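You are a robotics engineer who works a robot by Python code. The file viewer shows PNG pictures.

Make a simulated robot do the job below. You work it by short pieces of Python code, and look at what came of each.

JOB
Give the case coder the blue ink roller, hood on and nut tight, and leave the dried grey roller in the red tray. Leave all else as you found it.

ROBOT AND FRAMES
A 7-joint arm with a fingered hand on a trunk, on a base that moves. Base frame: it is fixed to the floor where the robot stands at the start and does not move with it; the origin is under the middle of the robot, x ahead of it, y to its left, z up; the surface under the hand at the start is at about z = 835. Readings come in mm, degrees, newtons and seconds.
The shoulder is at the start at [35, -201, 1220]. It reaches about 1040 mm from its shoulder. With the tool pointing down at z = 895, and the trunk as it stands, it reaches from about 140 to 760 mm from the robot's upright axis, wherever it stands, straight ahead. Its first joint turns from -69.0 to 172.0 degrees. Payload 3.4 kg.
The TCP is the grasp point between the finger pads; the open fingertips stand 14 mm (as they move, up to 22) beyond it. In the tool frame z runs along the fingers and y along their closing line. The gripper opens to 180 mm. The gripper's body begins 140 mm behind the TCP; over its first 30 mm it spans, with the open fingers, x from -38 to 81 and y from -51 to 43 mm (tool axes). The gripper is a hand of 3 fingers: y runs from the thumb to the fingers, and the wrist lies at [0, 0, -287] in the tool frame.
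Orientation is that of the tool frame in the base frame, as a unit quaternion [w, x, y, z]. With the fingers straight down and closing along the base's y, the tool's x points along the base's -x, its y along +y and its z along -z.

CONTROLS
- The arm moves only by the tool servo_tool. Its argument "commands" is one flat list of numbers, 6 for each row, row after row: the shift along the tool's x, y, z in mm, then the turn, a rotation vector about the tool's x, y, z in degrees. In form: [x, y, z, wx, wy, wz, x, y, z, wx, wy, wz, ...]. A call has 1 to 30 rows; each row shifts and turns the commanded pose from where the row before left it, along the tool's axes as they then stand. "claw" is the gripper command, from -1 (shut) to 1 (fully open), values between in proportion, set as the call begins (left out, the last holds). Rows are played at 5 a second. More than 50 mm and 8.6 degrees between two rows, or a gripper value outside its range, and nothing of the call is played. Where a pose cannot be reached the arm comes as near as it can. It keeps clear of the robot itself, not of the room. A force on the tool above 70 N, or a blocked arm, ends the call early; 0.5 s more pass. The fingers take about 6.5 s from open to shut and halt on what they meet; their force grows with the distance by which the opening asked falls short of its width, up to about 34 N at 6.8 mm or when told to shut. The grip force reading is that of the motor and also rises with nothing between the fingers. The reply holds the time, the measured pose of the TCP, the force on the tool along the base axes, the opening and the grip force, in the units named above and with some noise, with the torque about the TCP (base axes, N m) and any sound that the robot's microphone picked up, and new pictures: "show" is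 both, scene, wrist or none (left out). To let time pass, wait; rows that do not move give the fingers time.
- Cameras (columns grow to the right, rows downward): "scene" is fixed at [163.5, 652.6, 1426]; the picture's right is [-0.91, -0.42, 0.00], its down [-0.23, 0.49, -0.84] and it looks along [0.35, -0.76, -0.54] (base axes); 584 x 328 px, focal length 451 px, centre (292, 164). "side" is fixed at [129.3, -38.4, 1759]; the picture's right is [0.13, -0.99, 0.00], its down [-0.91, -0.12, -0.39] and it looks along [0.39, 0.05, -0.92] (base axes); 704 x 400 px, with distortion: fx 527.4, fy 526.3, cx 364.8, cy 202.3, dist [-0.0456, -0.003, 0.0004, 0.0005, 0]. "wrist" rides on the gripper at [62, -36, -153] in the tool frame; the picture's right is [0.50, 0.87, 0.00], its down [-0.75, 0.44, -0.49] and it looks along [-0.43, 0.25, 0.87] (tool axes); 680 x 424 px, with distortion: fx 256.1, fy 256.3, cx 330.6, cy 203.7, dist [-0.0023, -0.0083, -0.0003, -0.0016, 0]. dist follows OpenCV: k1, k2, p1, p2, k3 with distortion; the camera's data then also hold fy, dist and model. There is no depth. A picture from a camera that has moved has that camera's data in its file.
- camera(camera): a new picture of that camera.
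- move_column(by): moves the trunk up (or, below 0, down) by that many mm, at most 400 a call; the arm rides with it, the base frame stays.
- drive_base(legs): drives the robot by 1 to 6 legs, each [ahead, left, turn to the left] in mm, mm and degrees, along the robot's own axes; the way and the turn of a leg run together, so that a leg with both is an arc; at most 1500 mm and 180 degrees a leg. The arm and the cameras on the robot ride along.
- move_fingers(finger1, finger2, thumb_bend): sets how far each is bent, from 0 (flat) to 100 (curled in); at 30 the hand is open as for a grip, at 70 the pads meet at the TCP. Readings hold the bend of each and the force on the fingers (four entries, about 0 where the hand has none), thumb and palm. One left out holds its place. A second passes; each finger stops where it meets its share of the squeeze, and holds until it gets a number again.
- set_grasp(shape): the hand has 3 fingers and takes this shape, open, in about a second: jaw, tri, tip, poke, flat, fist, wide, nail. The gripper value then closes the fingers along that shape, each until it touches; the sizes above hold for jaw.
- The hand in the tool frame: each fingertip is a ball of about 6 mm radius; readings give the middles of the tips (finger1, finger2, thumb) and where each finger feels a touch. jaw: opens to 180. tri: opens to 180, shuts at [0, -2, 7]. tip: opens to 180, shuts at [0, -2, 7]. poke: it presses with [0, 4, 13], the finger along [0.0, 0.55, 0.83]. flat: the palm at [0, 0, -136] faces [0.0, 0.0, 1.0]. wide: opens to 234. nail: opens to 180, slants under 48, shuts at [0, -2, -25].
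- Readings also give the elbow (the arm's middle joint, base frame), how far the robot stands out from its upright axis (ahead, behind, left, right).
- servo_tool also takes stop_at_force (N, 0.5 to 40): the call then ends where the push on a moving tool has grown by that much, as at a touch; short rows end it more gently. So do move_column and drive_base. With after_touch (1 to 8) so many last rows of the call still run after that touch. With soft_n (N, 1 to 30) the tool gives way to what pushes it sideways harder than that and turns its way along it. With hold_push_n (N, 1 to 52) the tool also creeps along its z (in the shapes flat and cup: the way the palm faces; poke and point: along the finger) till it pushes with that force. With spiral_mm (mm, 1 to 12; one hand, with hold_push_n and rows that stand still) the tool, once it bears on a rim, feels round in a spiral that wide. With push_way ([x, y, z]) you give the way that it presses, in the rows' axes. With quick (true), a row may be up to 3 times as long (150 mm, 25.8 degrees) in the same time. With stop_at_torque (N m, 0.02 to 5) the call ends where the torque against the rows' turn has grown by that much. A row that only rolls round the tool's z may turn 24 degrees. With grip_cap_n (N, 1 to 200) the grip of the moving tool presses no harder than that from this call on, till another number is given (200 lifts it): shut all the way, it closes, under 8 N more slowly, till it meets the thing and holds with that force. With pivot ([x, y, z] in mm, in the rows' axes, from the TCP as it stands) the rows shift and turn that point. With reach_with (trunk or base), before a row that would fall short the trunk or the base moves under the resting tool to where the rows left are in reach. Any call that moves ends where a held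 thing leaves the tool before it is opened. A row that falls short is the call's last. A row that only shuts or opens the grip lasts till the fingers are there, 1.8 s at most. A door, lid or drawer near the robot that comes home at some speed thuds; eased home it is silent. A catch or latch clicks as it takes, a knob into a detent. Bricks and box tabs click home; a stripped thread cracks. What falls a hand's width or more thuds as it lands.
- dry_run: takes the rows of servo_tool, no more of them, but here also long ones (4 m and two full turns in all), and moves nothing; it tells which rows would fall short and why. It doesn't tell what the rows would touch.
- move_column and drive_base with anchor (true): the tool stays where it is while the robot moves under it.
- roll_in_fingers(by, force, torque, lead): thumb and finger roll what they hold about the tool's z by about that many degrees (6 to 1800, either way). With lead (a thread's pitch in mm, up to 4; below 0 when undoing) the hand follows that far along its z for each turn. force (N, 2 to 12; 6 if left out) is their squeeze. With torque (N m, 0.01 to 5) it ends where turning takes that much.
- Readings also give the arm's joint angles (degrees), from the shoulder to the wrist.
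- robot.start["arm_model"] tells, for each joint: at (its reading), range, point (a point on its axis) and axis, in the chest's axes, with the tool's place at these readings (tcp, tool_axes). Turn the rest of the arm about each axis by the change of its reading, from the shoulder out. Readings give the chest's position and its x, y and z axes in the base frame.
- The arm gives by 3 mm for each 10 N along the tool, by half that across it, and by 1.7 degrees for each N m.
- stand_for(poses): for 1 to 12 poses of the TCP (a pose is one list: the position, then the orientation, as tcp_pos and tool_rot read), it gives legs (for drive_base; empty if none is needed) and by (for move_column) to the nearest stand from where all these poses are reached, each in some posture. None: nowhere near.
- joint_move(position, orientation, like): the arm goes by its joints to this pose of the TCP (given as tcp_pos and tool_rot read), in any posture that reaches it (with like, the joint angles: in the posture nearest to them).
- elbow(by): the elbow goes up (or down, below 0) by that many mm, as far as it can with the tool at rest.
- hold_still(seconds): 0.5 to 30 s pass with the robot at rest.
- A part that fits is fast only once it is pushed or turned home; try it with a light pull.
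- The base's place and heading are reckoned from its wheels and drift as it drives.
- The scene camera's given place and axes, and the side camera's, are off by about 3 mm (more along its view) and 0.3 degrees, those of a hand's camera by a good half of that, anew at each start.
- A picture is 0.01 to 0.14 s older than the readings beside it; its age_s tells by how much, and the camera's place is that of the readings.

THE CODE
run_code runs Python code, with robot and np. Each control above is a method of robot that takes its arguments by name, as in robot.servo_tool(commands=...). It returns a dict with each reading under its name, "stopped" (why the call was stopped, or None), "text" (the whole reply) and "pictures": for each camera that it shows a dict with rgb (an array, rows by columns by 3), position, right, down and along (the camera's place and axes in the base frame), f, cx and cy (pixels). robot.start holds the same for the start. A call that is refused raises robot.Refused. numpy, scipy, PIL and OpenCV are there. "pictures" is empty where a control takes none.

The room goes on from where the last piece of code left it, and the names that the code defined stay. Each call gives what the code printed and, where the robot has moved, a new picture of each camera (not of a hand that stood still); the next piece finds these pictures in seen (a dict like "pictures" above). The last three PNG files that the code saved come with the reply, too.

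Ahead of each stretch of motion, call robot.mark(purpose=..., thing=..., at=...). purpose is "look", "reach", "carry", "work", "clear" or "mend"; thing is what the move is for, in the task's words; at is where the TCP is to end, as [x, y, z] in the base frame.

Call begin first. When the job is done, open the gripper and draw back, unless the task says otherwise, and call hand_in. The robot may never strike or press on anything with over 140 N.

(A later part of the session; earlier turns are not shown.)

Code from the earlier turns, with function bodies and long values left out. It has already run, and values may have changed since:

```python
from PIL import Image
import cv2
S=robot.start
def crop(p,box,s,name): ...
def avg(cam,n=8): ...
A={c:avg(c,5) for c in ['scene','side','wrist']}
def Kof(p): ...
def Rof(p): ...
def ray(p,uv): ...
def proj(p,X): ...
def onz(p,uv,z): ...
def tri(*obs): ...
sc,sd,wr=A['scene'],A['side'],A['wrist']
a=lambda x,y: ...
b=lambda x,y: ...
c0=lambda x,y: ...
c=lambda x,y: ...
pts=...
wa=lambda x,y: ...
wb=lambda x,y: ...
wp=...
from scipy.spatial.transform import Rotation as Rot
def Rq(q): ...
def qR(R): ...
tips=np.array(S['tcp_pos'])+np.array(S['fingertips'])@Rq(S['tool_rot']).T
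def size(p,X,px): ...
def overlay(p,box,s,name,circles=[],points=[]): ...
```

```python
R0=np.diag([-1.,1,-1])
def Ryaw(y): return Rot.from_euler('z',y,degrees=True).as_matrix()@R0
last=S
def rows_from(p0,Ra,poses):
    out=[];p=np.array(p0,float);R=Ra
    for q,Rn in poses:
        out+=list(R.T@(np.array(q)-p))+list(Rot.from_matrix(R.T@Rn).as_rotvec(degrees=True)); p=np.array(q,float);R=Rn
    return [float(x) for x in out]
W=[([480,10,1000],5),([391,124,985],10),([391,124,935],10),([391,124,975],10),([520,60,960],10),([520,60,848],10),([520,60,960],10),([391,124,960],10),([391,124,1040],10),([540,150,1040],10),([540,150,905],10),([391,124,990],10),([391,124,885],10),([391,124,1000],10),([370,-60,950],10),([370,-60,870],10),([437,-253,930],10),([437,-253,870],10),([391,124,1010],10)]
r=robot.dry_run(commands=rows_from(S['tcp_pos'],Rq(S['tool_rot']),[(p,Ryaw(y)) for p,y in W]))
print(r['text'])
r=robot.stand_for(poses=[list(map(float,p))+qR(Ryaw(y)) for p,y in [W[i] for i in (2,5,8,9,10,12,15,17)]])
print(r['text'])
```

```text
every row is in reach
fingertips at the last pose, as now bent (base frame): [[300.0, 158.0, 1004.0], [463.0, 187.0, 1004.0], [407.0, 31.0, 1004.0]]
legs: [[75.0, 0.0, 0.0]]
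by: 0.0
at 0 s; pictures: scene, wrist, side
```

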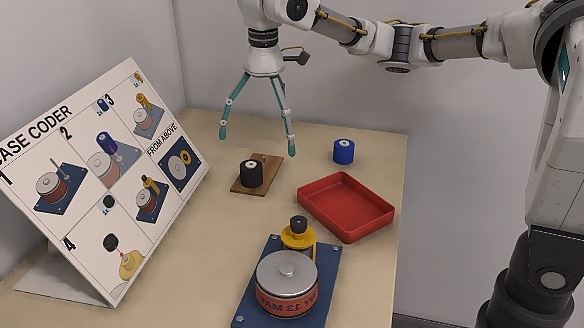

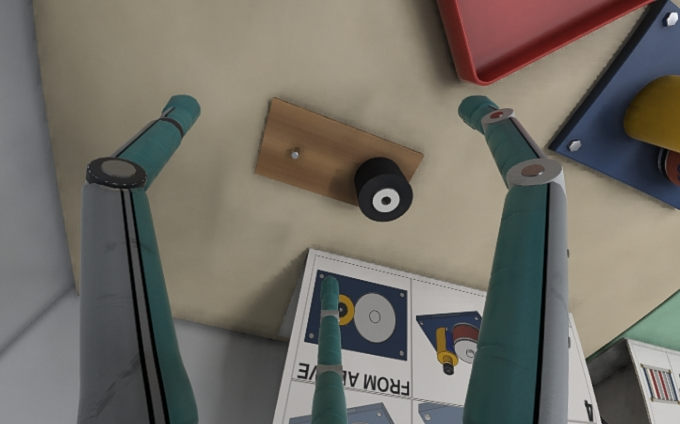

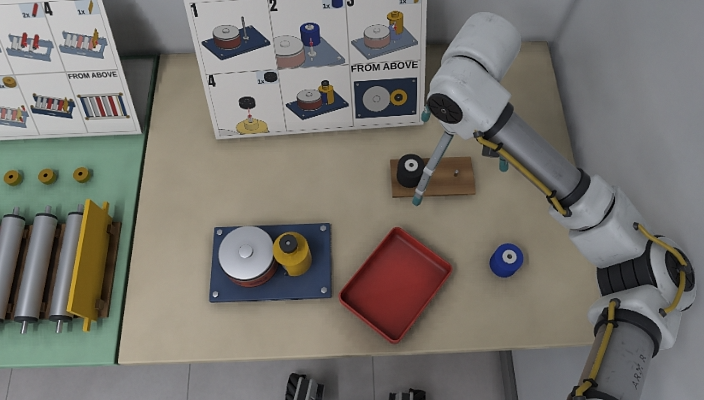

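```python
from scipy.spatial.transform import Slerp
cmd={'p':np.array(S['tcp_pos'],float),'R':Rq(S['tool_rot'])}
LOG=[]
def claw_for(w): return float(np.clip(-1+2*w/180,-1,1))
def yaw_of(R): 
    rv=Rot.from_matrix(R@R0.T).as_rotvec(degrees=True); return rv
def brief(r):
    global last
    last=r; LOG.append({k:v for k,v in r.items() if k!='pictures'})
    print(r['text']); print('rotvec',yaw_of(Rq(r['tool_rot']))); print('--')
    return r
def short(r):
    global last
    last=r; LOG.append({k:v for k,v in r.items() if k!='pictures'})
    known=('t:','tcp_pos','tool_rot','ft_force','moment','gripper_','shape','bend','finger forces','fingertips','joint angles','elbow','trunk travel','robot x','stands out','chest ')
    ex=[l for l in r['text'].split('\n') if not l.startswith(known)]
    print('t',r['t'],'p',r['tcp_pos'],'rv',yaw_of(Rq(r['tool_rot'])),'F',r['ft_force'],'M',r['moment'],'w',r['gripper_width'],'gf',r['gripper_force'],'ff',r['finger forces'],'stop',r['stopped'],ex)
    return r
def rounded(P,rad):
    P=[np.array(p,float) for p in P]; out=[P[0]]
    for i in range(1,len(P)-1):
        a_,b_,c_=P[i-1],P[i],P[i+1]; rr=rad[i-1] if hasattr(rad,'__len__') else rad
        l1,l2=np.linalg.norm(b_-a_),np.linalg.norm(c_-b_)
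        r1=min(rr,l1*(1 if i==1 else .5)); r2=min(rr,l2*(1 if i==len(P)-2 else .5))
        s=b_+(a_-b_)*r1/l1; e=b_+(c_-b_)*r2/l2
        for t in np.linspace(0,1,12): out.append((1-t)**2*s+2*t*(1-t)*b_+t*t*e)
    out.append(P[-1]); return np.array(out)
def plan(wps,R=None,n=None,rad=25,v=22,ease=True):
    C=rounded([cmd['p']]+list(wps),rad); s=np.r_[0,np.cumsum(np.linalg.norm(np.diff(C,axis=0),axis=1))]
    R=cmd['R'] if R is None else R
    if n is None: n=int(np.clip(np.ceil(s[-1]/v)+1,2,30))
    t=np.arange(1,n+1)/n; u=(0.3*t+0.7*(3*t*t-2*t**3)) if ease else t
    sl=Slerp([0,1],Rot.from_matrix([cmd['R'],R]))
    return [(np.array([np.interp(x*s[-1],s,C[:,k]) for k in range(3)]),sl(min(x,1)).as_matrix()) for x in u]
def sync(r=None):
    r=r or last; cmd['p']=np.array(r['tcp_pos'],float); cmd['R']=Rq(r['tool_rot'])
def go(wps,R=None,n=None,rad=25,v=22,still=0,ease=True,**kw):
    poses=plan(wps,R,n,rad,v,ease)
    r=robot.servo_tool(commands=rows_from(cmd['p'],cmd['R'],poses)+[0.]*6*still,**kw)
    cmd['p'],cmd['R']=poses[-1]
    return short(r)
def stay(n=3,**kw): return short(robot.servo_tool(commands=[0.]*6*n,**kw))
RW=Ryaw(10)
robot.mark(purpose='reach',thing='nut',at=[391,124,937])
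brief(robot.set_grasp(shape='tip'))
r=go([[520,-50,990],[391,124,975]],RW,n=18,rad=80,claw=claw_for(56))
print(r['text'])
```

```text
t: 0.9
tcp_pos: [576.9, -129.6, 943.3]
tool_rot: [-0.001, 0.0, 1.0, 0.001]
ft_force: [0.5, 0.0, 1.0]
moment: [0.04, 0.01, 0.0]
gripper_width: 179.8
gripper_force: 0.1
shape: tip
bend: [30.0, 30.0, 30.0]
finger forces: [0.1, 0.0, 0.1, 0.1, 0.1, 0.0]
fingertips: [[83.0, 48.1, 7.2], [-83.3, 48.2, 7.4], [0.1, -96.1, 7.0]]
joint angles: [67.3, 31.7, -55.0, 107.7, 73.8, -115.4, -24.4]
elbow: [351.4, -381.1, 1087.6]
trunk travel left (down, up): [-327.0, 215.0]
robot x, y, heading: [2.5, 1.0, -0.0]
stands out: [670.0, 256.0, 239.0, 466.0]
chest position: [18.4, -3.3, 1220.0]
chest axes: [[0.9985, 0.0002, -0.0542], [0.0, 1.0, 0.0036], [0.0542, -0.0036, 0.9985]]
rotvec [0.11 0.11 0.  ]
--
t 5.9 p [389.4, 125.5, 976.7] rv [-0.23 -0.11  9.87] F [0.5, 0.3, -0.4] M [0.03, 0.0, 0.01] w 56.6 gf 0.1 ff [0.1, 0.0, 0.0, 0.0, 0.0, 0.0] stop None ["joints allow a turn about the tool's z of: [160.0, -180.0]"]
t: 5.9
tcp_pos: [389.4, 125.5, 976.7]
tool_rot: [0.001, -0.086, 0.996, -0.002]
ft_force: [0.5, 0.3, -0.4]
moment: [0.03, 0.0, 0.01]
gripper_width: 56.6
gripper_force: 0.1
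shape: tip
bend: [57.0, 58.0, 57.0]
finger forces: [0.1, 0.0, 0.0, 0.0, 0.0, 0.0]
fingertips: [[30.3, 17.2, 7.2], [-30.2, 16.6, 7.7], [0.1, -34.7, 6.9]]
joint angles: [90.3, 9.5, -80.6, 120.7, 92.2, -99.4, 11.2]
elbow: [421.3, -234.0, 1206.2]
joints allow a turn about the tool's z of: [160.0, -180.0]
trunk travel left (down, up): [-327.0, 215.0]
robot x, y, heading: [2.5, 1.0, -0.0]
stands out: [491.0, 256.0, 239.0, 309.0]
chest position: [18.6, -2.1, 1220.9]
chest axes: [[0.9986, 0.0001, -0.0534], [0.0, 1.0, 0.0018], [0.0534, -0.0018, 0.9986]]
at 6 s; pictures: scene, wrist, side
```

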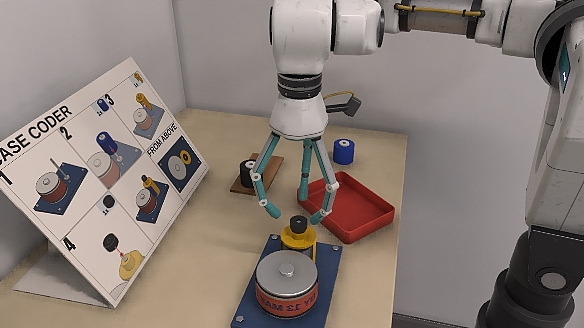

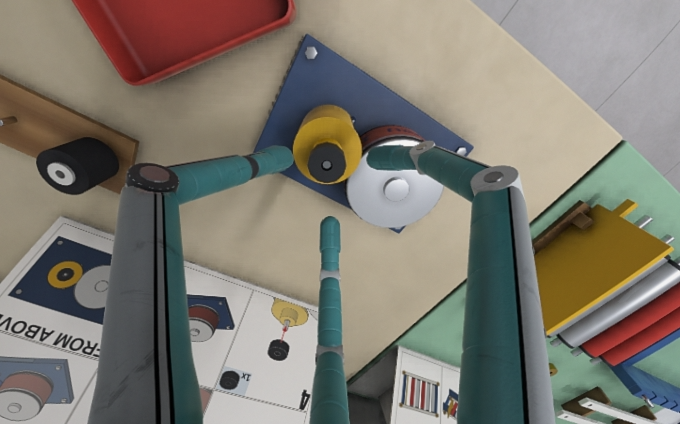

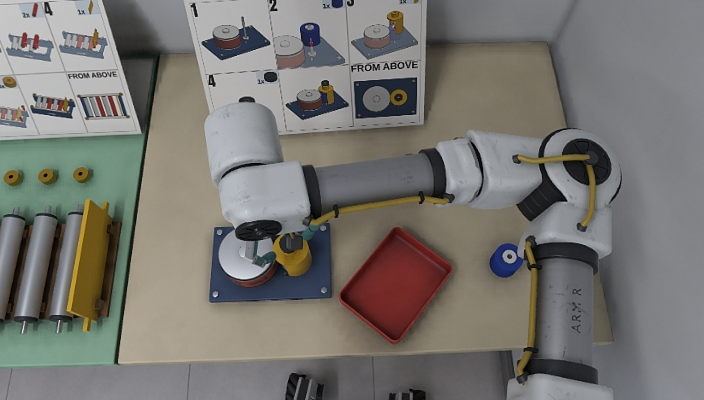

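```python
B={c:avg(c,4) for c in ['scene','side','wrist']}
w1=B['wrist']; print(w1['position'],Rof(w1))
crop(w1,(250,25,480,245),6,'a.png')
crop(B['scene'],(235,120,355,270),8,'b.png')
overlay(w1,(280,95,380,195),12,'c.png',circles=[([391,124,941],15),([391,124,910],30)],points=[[391,124,941]])
```

```text
[ 332.7   80.8 1129.6] [[-0.64  0.77 -0.  ]
 [ 0.67  0.56  0.49]
 [ 0.38  0.31 -0.87]]
at 6 s; pictures: a.png, b.png, c.png
```

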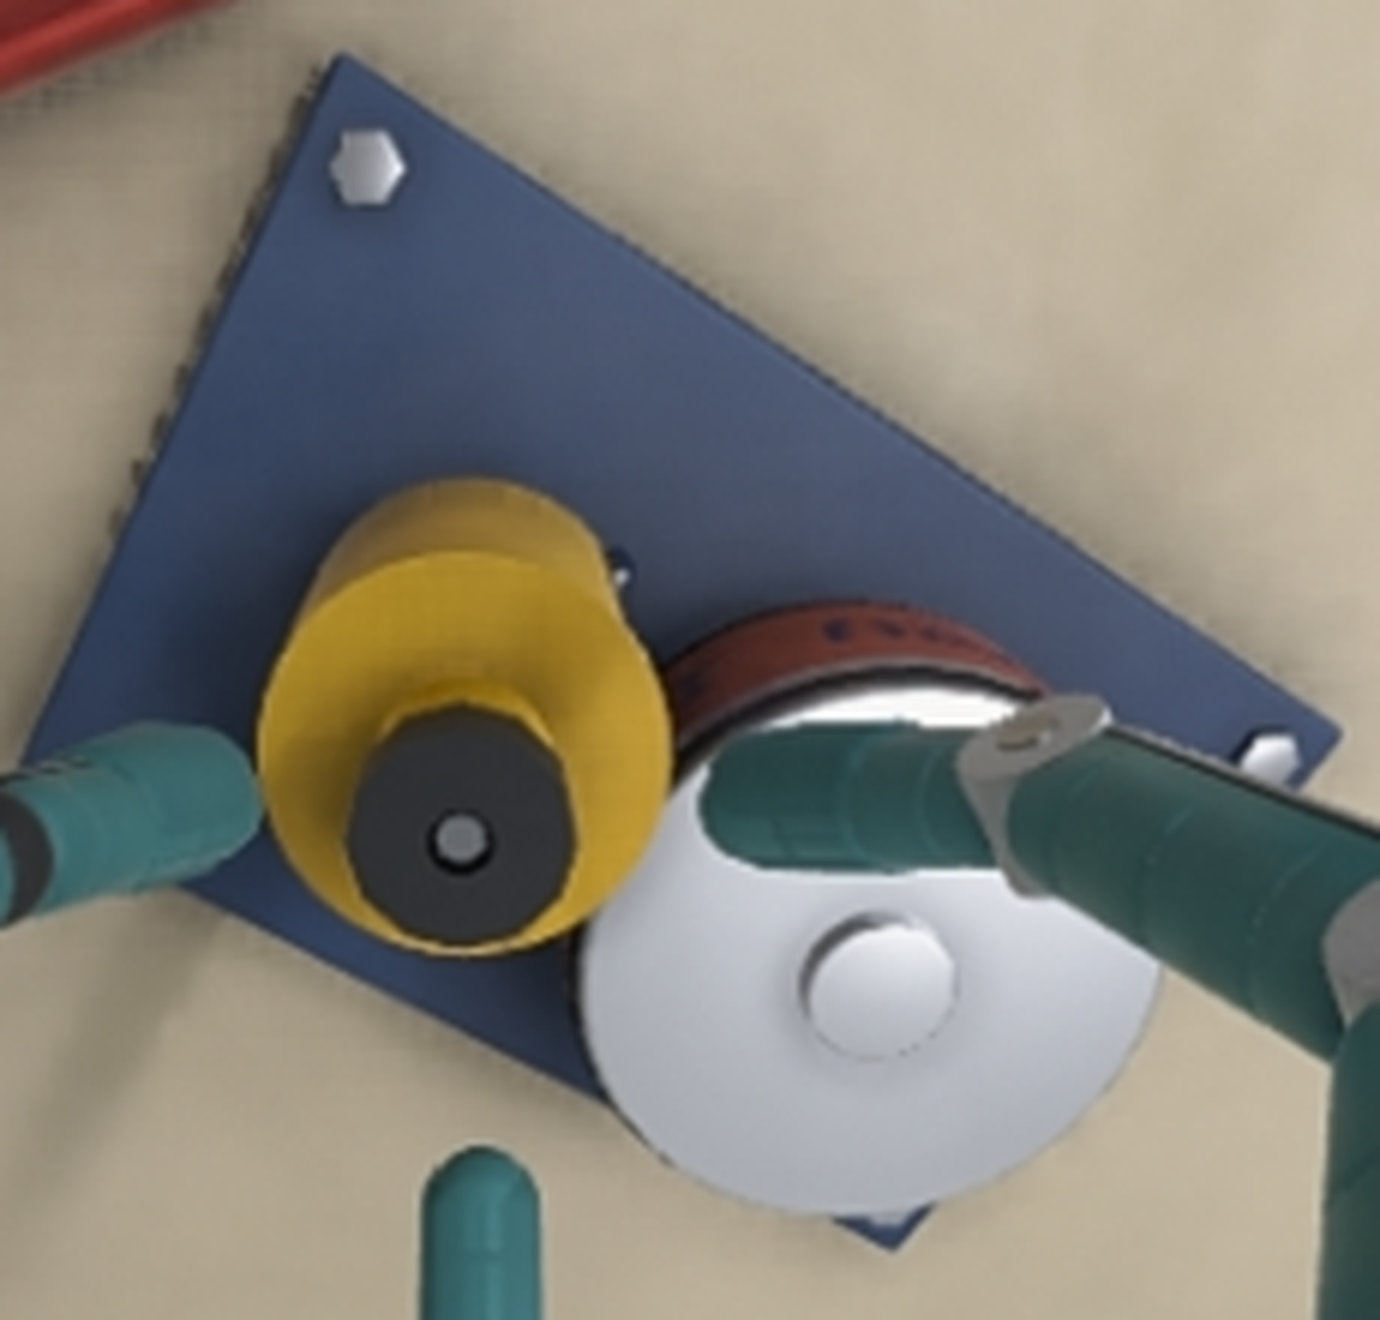

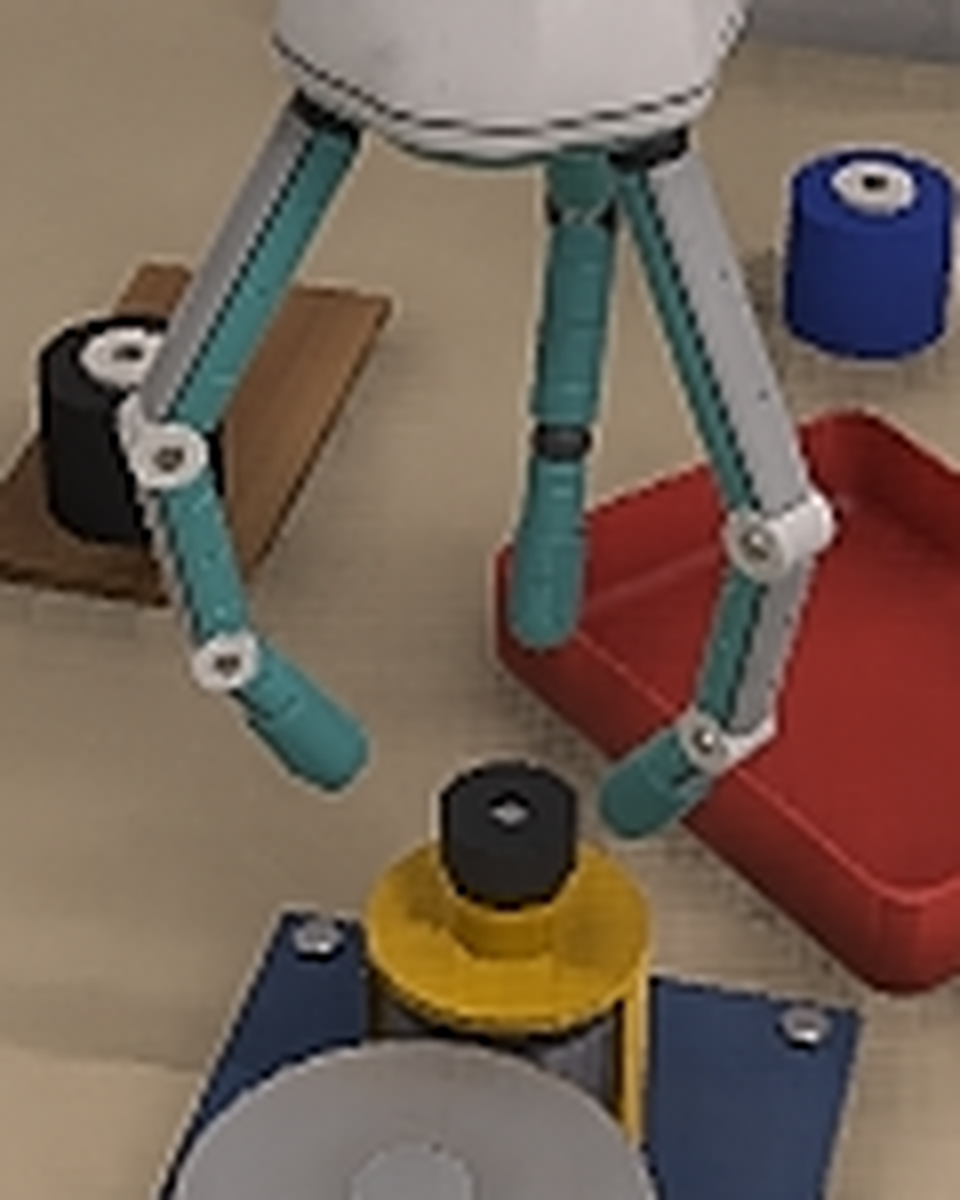

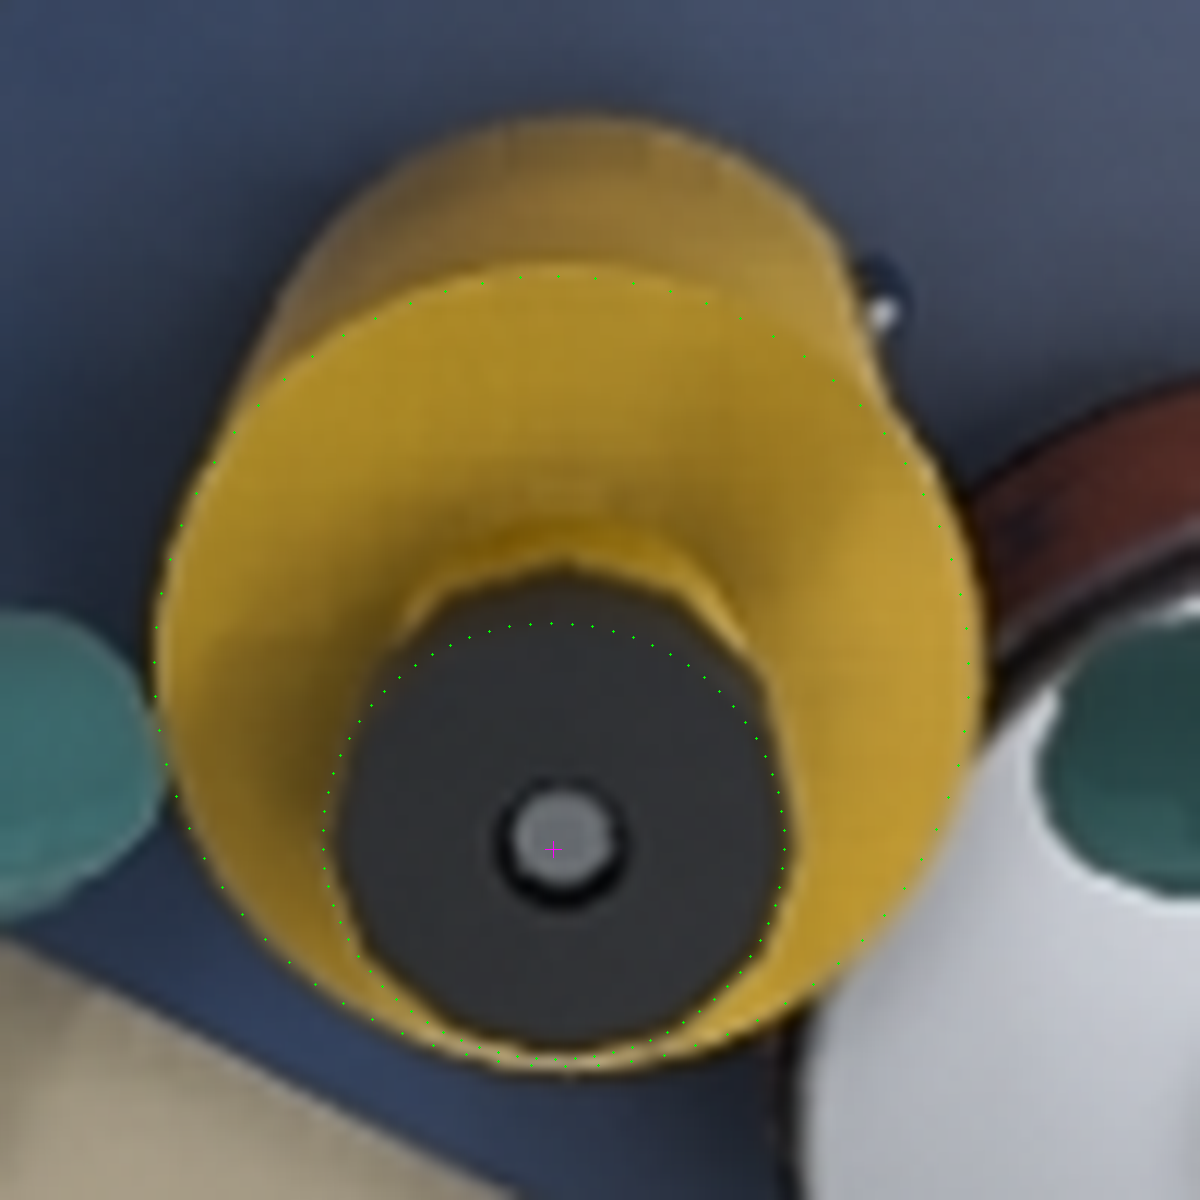

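```python
from scipy.optimize import least_squares
crop(w1,(0,100,150,210),8,'a.png')
e=lambda x,y:(250+x/6,25+y/6)
OBS=[]
for k,(u,v) in pts.items():
    if k.startswith('tray'): continue
    OBS+= [(k,'scene',sc,u),(k,'side',sd,v)]
for k,w in wp.items(): OBS.append((k,'wrist',wr,w))
OBS+=[('nut','wrist',w1,(280+563/12,95+843/12)),('bolt2','wrist',w1,e(369,169)),('drum knob','wrist',w1,e(881,990)),('black','wrist',w1,(59.5,174.0))]
def adj(p,x):
    q=dict(p); R=Rof(p); q['position']=np.array(p['position'])+R.T@x[:3]
    Rn=Rot.from_rotvec(x[3:6],degrees=True).as_matrix()@R
    q['right'],q['down'],q['along']=Rn; return q
def bundle(OBS,extra=None):
    names=sorted({o[0] for o in OBS}); cams=['scene','side','wrist']
    X0=[tri(*[(o[2],o[3]) for o in OBS if o[0]==n])[0] for n in names]
    sig={'scene':[2,2,4,.25,.25,.25],'side':[2,2,4,.25,.25,.25],'wrist':[1,1,2,.15,.15,.15]}
    def f(x):
        C={c:x[6*i:6*i+6] for i,c in enumerate(cams)}; X=dict(zip(names,x[18:].reshape(-1,3)))
        r=[C[c]/sig[c] for c in cams]
        for n,c,p,uv in OBS: r.append((proj(adj(p,C[c]),X[n])[0]-uv)/(0.3 if c!='wrist' else .5))
        r.append(np.array([X['bolt1'][2]-X['bolt2'][2],X['bolt1'][2]-X['bolt3'][2]]+[X['board1'][2]-X['board%d'%i][2] for i in (2,3,4)])/0.2)
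        if extra: r.append(extra(C,X))
        return np.concatenate(r)
    s=least_squares(f,np.r_[np.zeros(18),np.ravel(X0)],loss='soft_l1')
    return {c:s.x[6*i:6*i+6] for i,c in enumerate(cams)},dict(zip(names,s.x[18:].reshape(-1,3))),s
CAL,X,s=bundle(OBS); print(CAL,s.cost)
for k in X: print(k,X[k])
N=X['nut']
overlay(adj(sc,CAL['scene']),(270,205,330,265),18,'b.png',circles=[(N,14.5),(N-[0,0,16],14.5),(N-[0,0,30],30.5),(N-[0,0,30],12)])
overlay(adj(sd,CAL['side']),(262,222,322,282),18,'c.png',circles=[(N,14.5),(N-[0,0,16],14.5),(N-[0,0,30],30.5),(N-[0,0,96],30.5)])
```

```text
{'scene': array([ 1.98,  0.11, -2.35, -0.18, -0.05, -0.01]), 'side': array([-0.29, -0.24, -3.39, -0.14,  0.01,  0.12]), 'wrist': array([-0.73,  0.05,  1.35,  0.01, -0.05,  0.15])} 6.991774806735764
black [587.2  -64.91 892.08]
blue [ 435.83 -252.41  883.12]
board1 [620.1 -23.8 839.1]
board2 [542.06 -37.04 839.12]
board3 [ 569.77 -194.83  839.09]
board4 [ 649.19 -181.    839.12]
bolt1 [457.48  82.75 848.8 ]
bolt2 [342.39  62.63 848.82]
bolt3 [423.95 271.6  848.8 ]
drum knob [377.2  199.07 907.81]
nut [390.45 123.38 942.67]
peg [ 603.9  -153.91  855.43]
at 6 s; pictures: a.png, b.png, c.png
```

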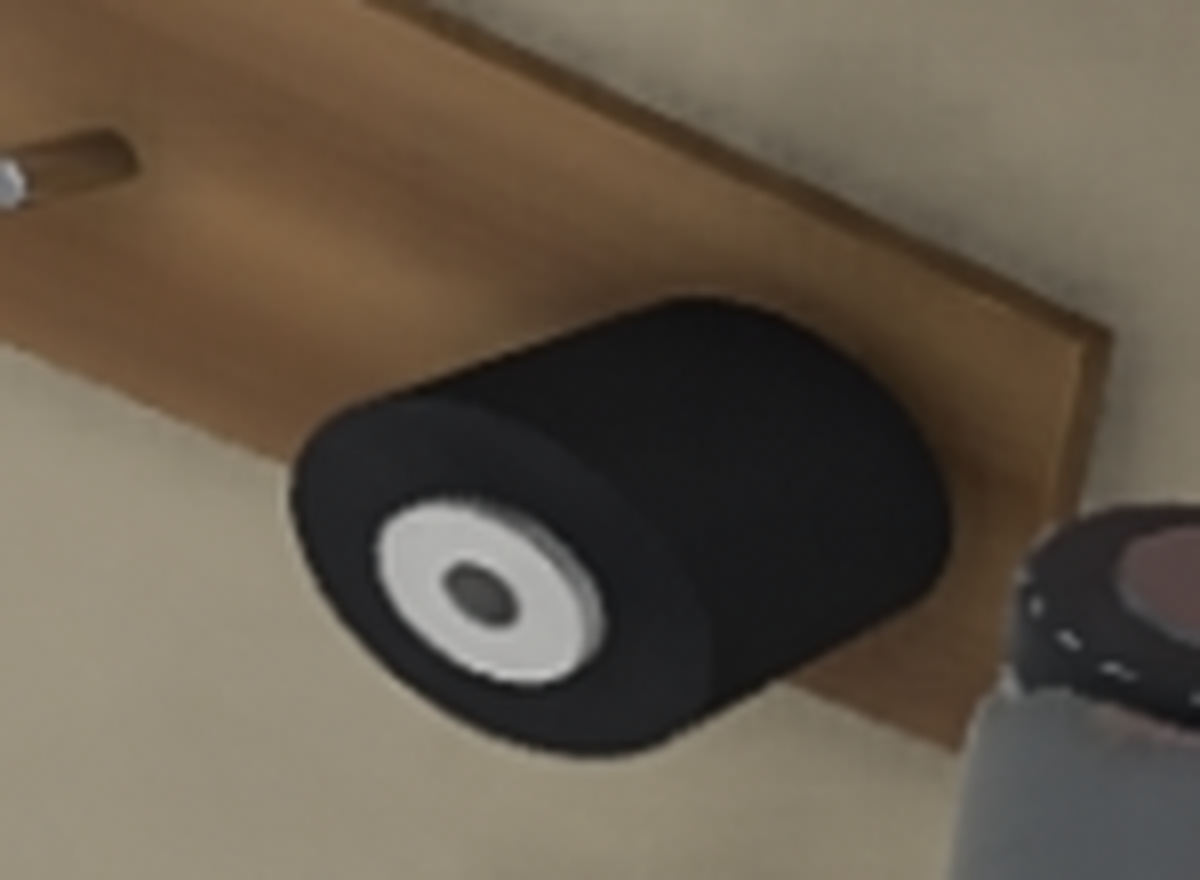

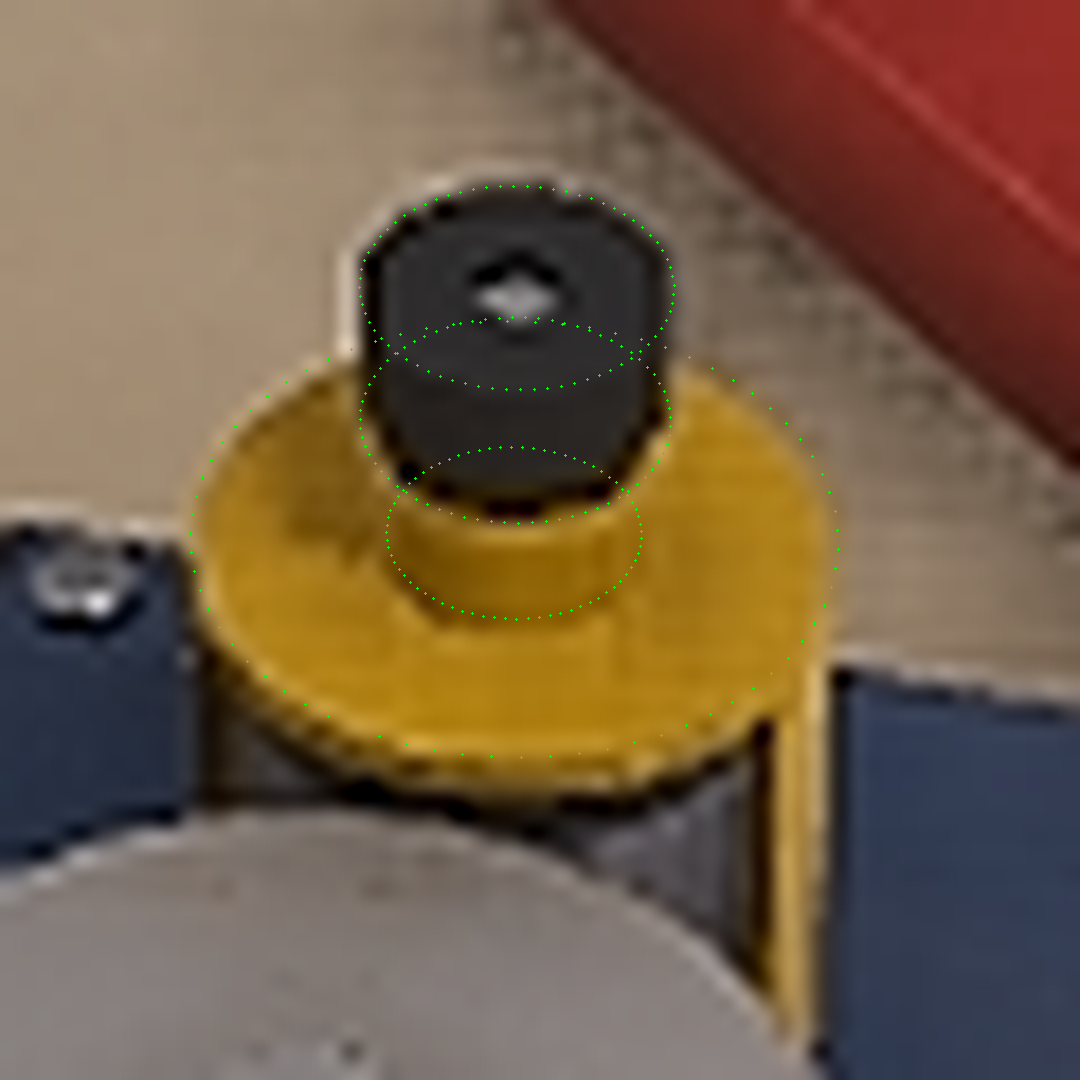

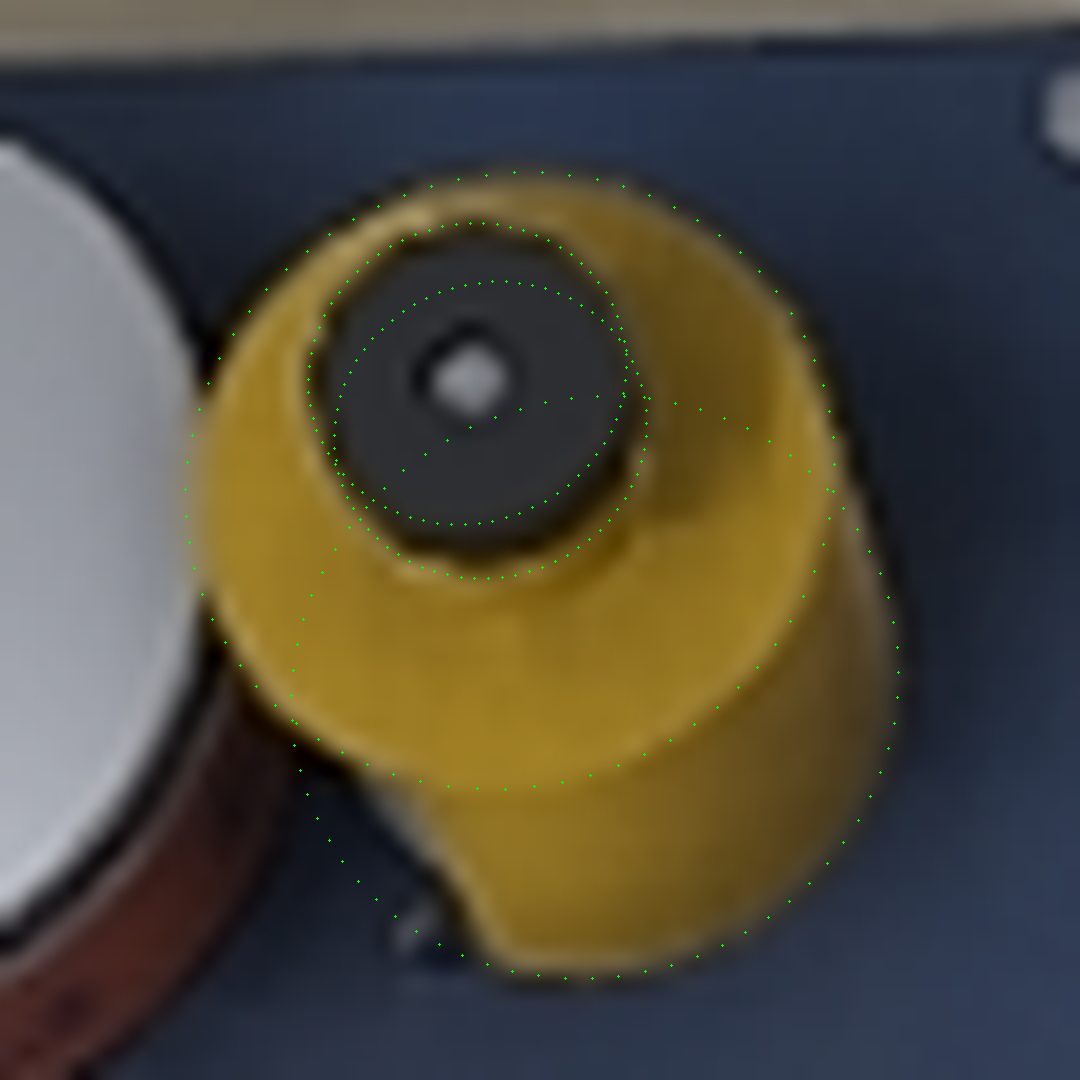

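```python
def tipc(r):
    T=np.array(r['fingertips'],float)
    M=2*(T[1:,:2]-T[0,:2]); bb=(T[1:,:2]**2).sum(1)-(T[0,:2]**2).sum()
    c_=np.linalg.solve(M,bb); rad=np.linalg.norm(T[0,:2]-c_); ct=np.r_[c_,T[:,2].mean()]
    Wc=np.array(r['tcp_pos'])+Rq(r['tool_rot'])@ct
    print('tips',T.tolist(),'centre tool',ct,'r',round(rad,2),'world',Wc); return Wc
sync()
r=go([[390.5,123.5,942]],RW,n=5,claw=claw_for(42))
tipc(r)
r=stay(4,claw=-1,grip_cap_n=25)
tipc(r)
```

```text
t 7.4 p [391.4, 123.0, 940.6] rv [0.34 0.23 9.87] F [-0.2, 0.8, 0.8] M [0.02, -0.02, 0.0] w 41.2 gf 0.0 ff [0.0, 0.0, 0.0, 0.0, 0.0, 0.0] stop None ["joints allow a turn about the tool's z of: [160.0, -180.0]"]
tips [[23.2, 13.2, 6.9], [-23.8, 12.7, 6.9], [0.2, -27.4, 8.3]] centre tool [-0.16 -0.38  7.37] r 27.02 world [391.59 122.69 933.23]
t 9.2 p [391.9, 121.6, 940.1] rv [0.34 0.23 9.98] F [2.9, -2.4, 0.0] M [0.03, 0.03, 0.04] w 25.3 gf 24.6 ff [23.8, 22.2, 0.1, 0.1, 24.3, 0.0] stop None ['mean force: [1.0, -0.98, 0.24]', 'touch: [[14.4, 9.3, 6.6], [-10.1, 6.2, 5.9], [1.5, -13.6, 5.2]]', "joints allow a turn about the tool's z of: [160.0, -180.0]"]
tips [[16.3, 10.0, 6.9], [-13.2, 6.5, 5.9], [0.3, -16.9, 6.5]] centre tool [ 2.53 -0.02  6.43] r 17.03 world [389.38 121.18 933.68]
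at 9 s; pictures: scene, wrist, side
```

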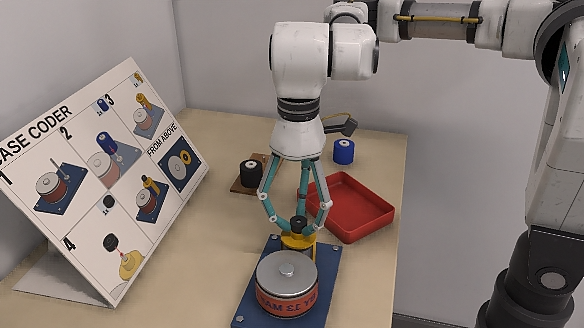

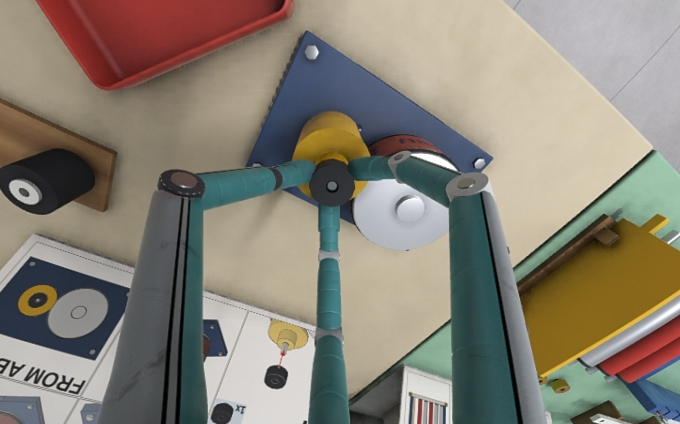

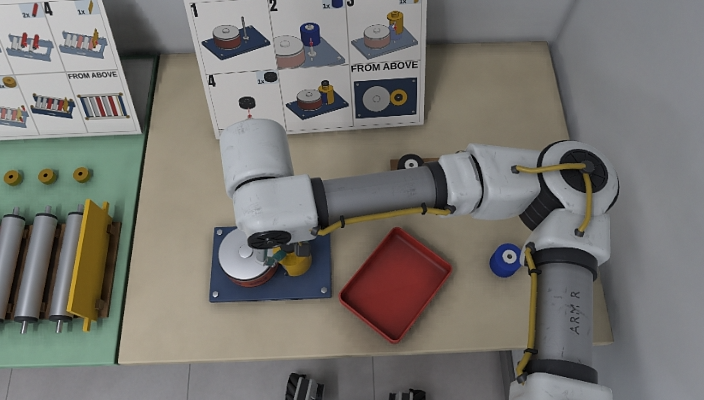

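```python
C={c:avg(c,4) for c in ['scene','wrist']}
w2=C['wrist']; print(w2['position'])
overlay(w2,(290,140,380,230),13,'a.png',circles=[([390.5,123.4,942.7],14.5)],points=[[390.5,123.4,942.7]])
crop(C['scene'],(255,185,340,265),13,'b.png')
crop(w2,(230,25,500,255),5,'c.png')
```

```text
[ 337.4   75.7 1093.6]
at 9 s; pictures: a.png, b.png, c.png
```

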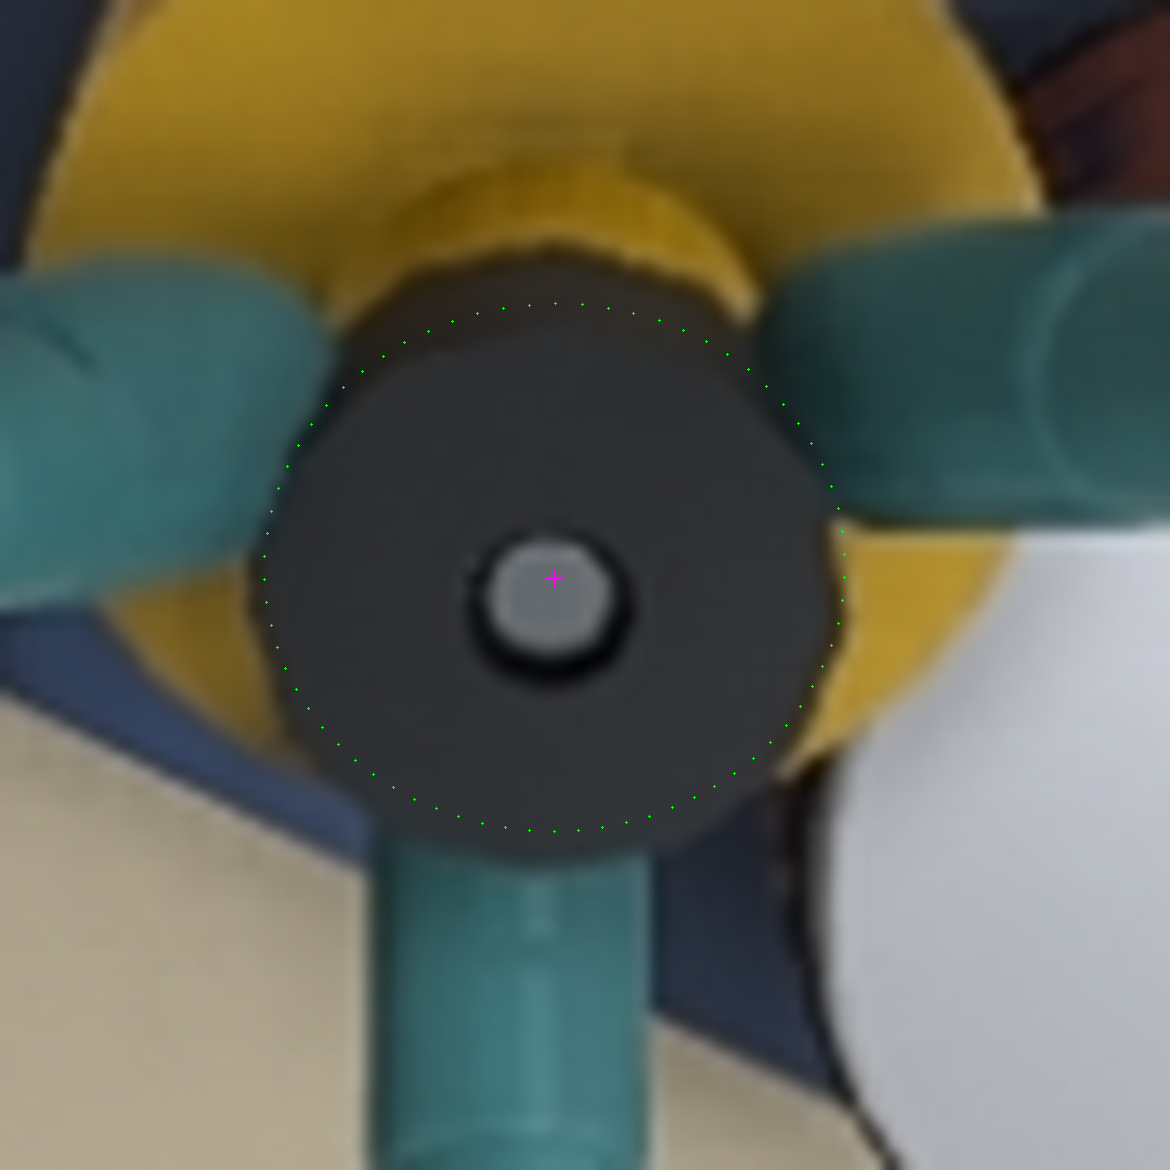

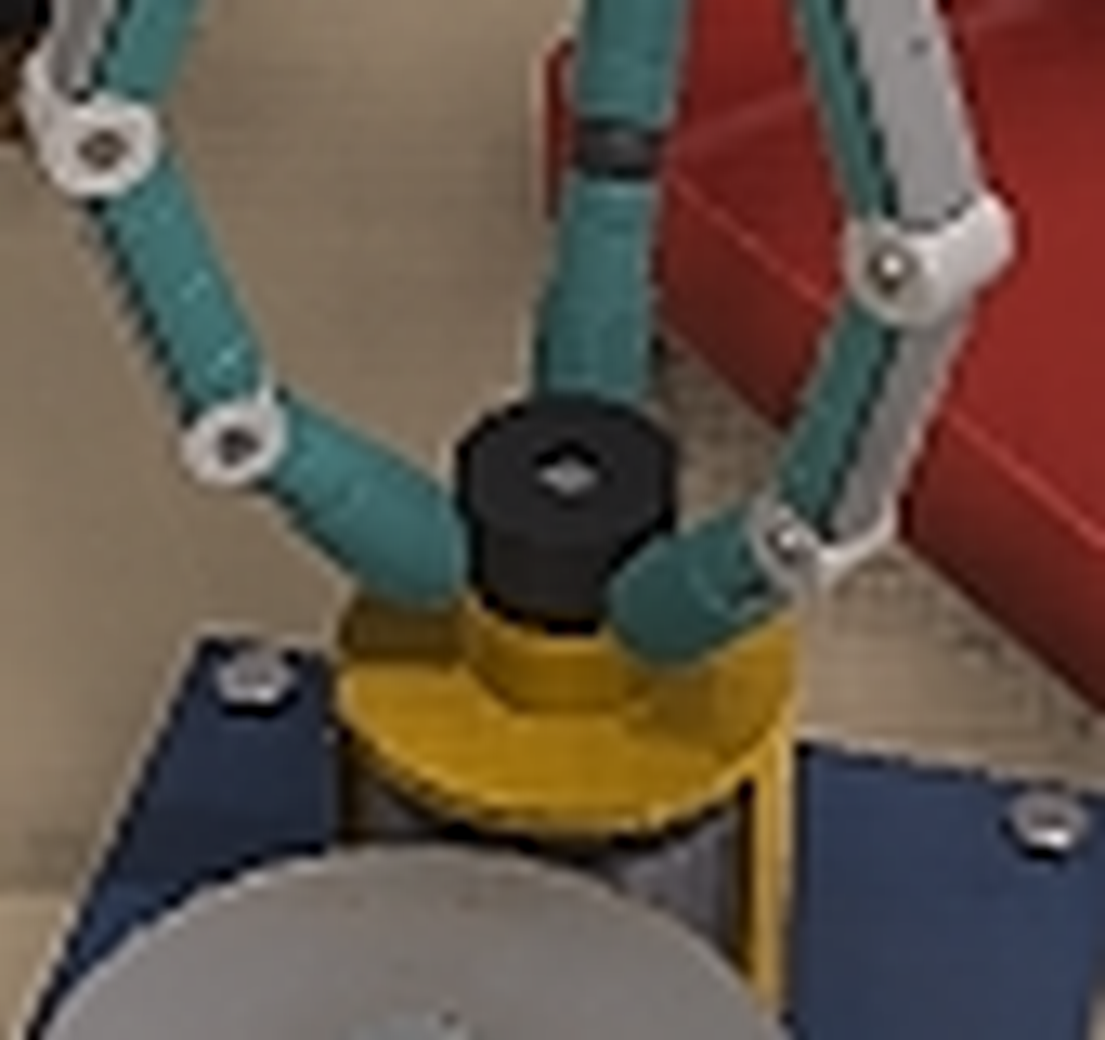

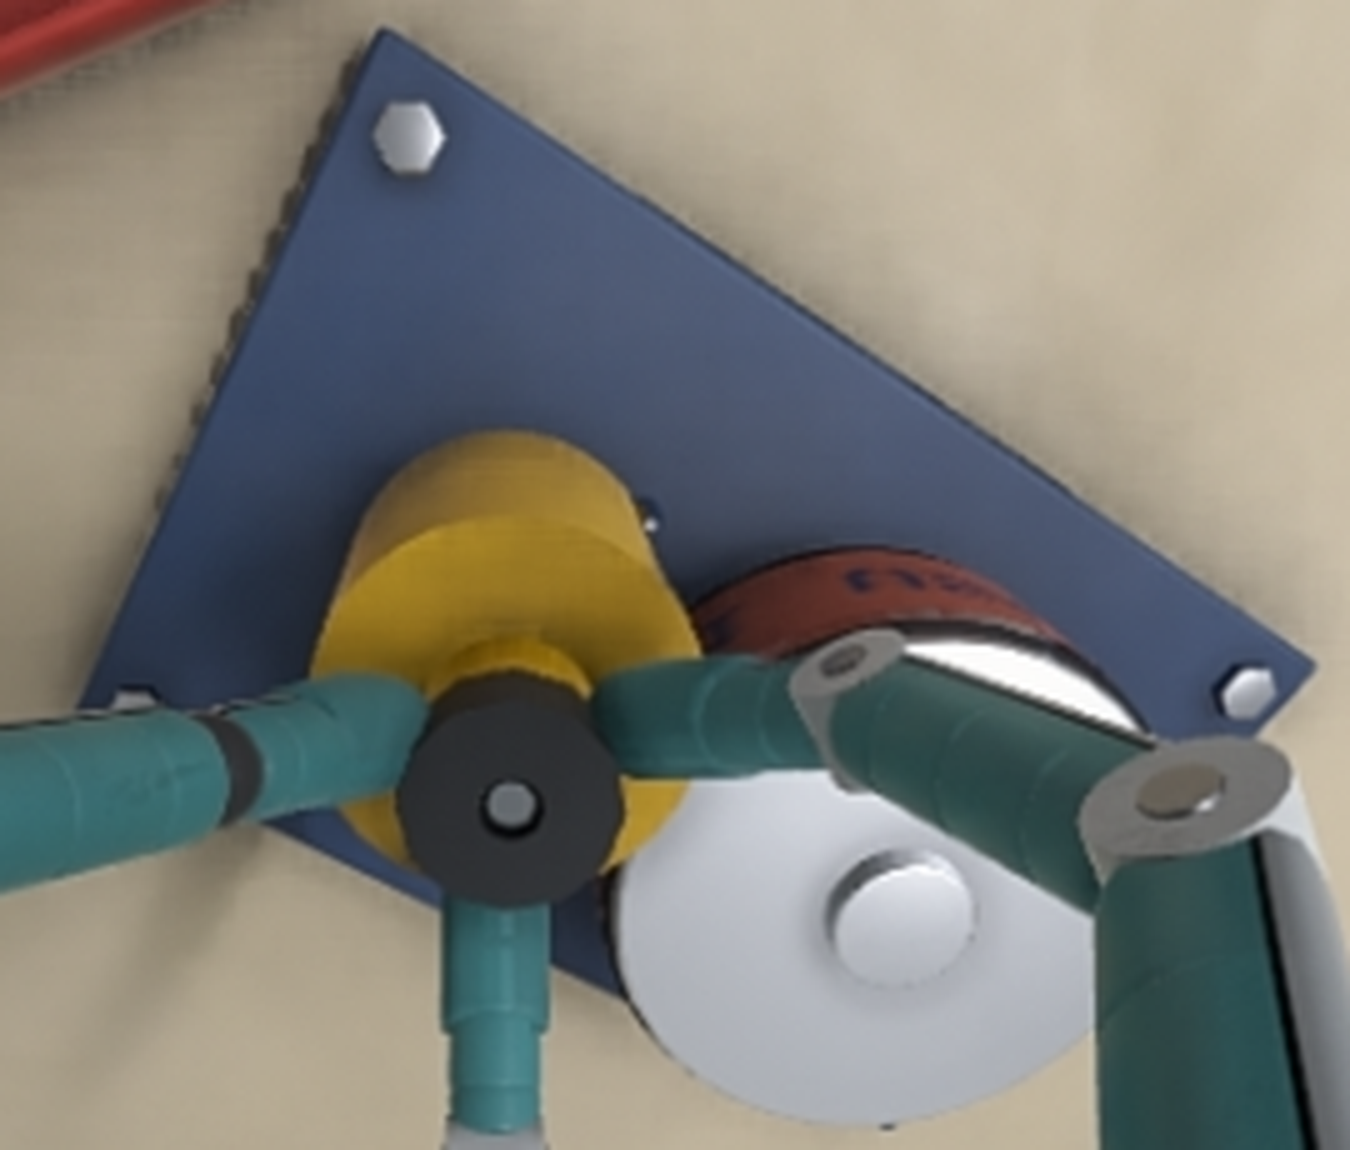

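```python
cmd['p']=np.array([392.0,121.8,940.1]); cmd['R']=Rot.from_rotvec([0.3,0.2,10.05],degrees=True).as_matrix()@R0
robot.mark(purpose='work',thing='nut',at=[390.2,122,955])
r=go([[390.2,122.0,940.3]],Ryaw(18),n=3,ease=False,stop_at_torque=1.2); tipc(r)
r=go([[390.2,122.0,940.4]],Ryaw(34),n=3,ease=False,stop_at_torque=1.2); tipc(r)
```

```text
t 10.4 p [390.6, 123.0, 940.4] rv [ 0.    0.12 17.72] F [5.6, -3.4, -0.7] M [0.01, -0.02, 0.01] w 25.1 gf 24.8 ff [23.2, 24.8, 0.0, 0.1, 25.3, 0.1] stop None ['touch: [[12.1, 9.3, 6.9], [-10.8, 4.5, 7.2], [1.8, -13.8, 5.8]]', "joints allow a turn about the tool's z of: [170.0, -170.0]"]
tips [[14.7, 11.3, 6.9], [-13.9, 5.5, 6.6], [0.3, -16.9, 6.5]] centre tool [ 2.11 -0.05  6.67] r 16.95 world [388.59 122.31 933.74]
t 11.7 p [391.6, 124.5, 940.6] rv [ 0.12  0.12 33.83] F [4.8, -2.2, 0.6] M [0.0, -0.01, 0.0] w 25.1 gf 24.7 ff [25.3, 23.9, 0.1, 0.1, 25.4, 0.0] stop None ['touch: [[12.7, 9.0, 6.9], [-10.7, 5.5, 6.0], [0.5, -14.0, 5.9]]', "joints allow a turn about the tool's z of: [180.0, -150.0]"]
tips [[16.2, 9.9, 6.9], [-12.3, 6.8, 5.8], [0.3, -16.9, 6.5]] centre tool [ 2.89 -0.32  6.4 ] r 16.78 world [389.36 122.63 934.2 ]
at 12 s; pictures: scene, wrist, side
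```

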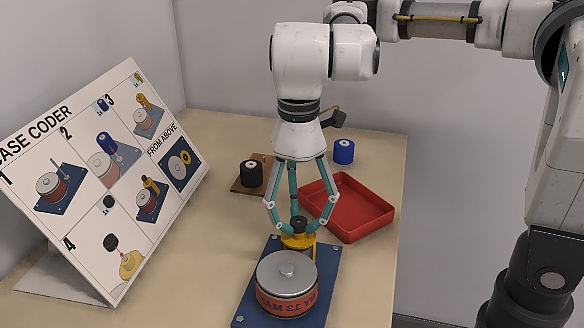

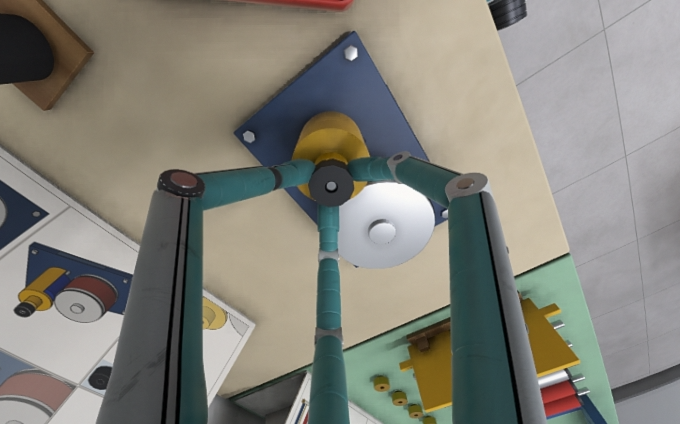

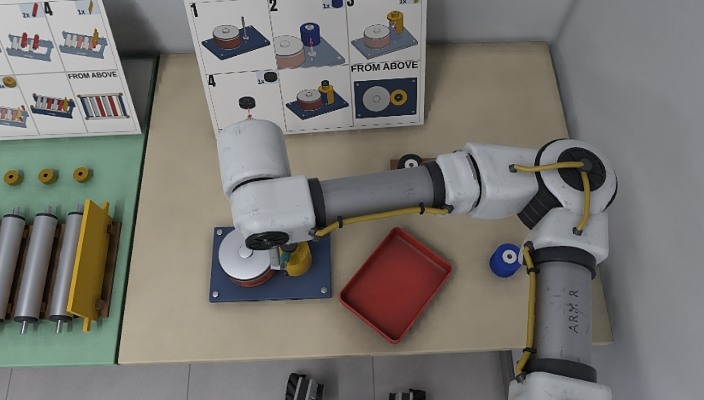

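```python
w3=avg('wrist',3)
r=go([[389.6,122.4,942]],Ryaw(10),n=4,claw=claw_for(35),still=1); tipc(r)
D0={c:avg(c,4) for c in ['scene','wrist']}
crop(D0['wrist'],(290,140,380,230),13,'a.png')
crop(w3,(290,140,380,230),13,'b.png')
print(D0['wrist']['position'])
```

```text
t 13.3 p [389.0, 124.0, 943.6] rv [-0.11  0.11 10.21] F [0.0, -0.1, -0.1] M [-0.01, 0.02, -0.02] w 35.1 gf 0.0 ff [0.1, 0.0, 0.0, 0.0, 0.4, 0.0] stop None ['touch: [-, -, [-1.5, -16.5, 5.3]]', "joints allow a turn about the tool's z of: [160.0, -180.0]"]
tips [[20.8, 10.6, 6.9], [-15.6, 10.7, 5.7], [0.3, -22.0, 5.4]] centre tool [ 2.57 -0.68  6.  ] r 21.44 world [386.58 122.86 937.61]
[ 334.3   77.4 1094.9]
at 13 s; pictures: scene, wrist, side, a.png, b.png
```

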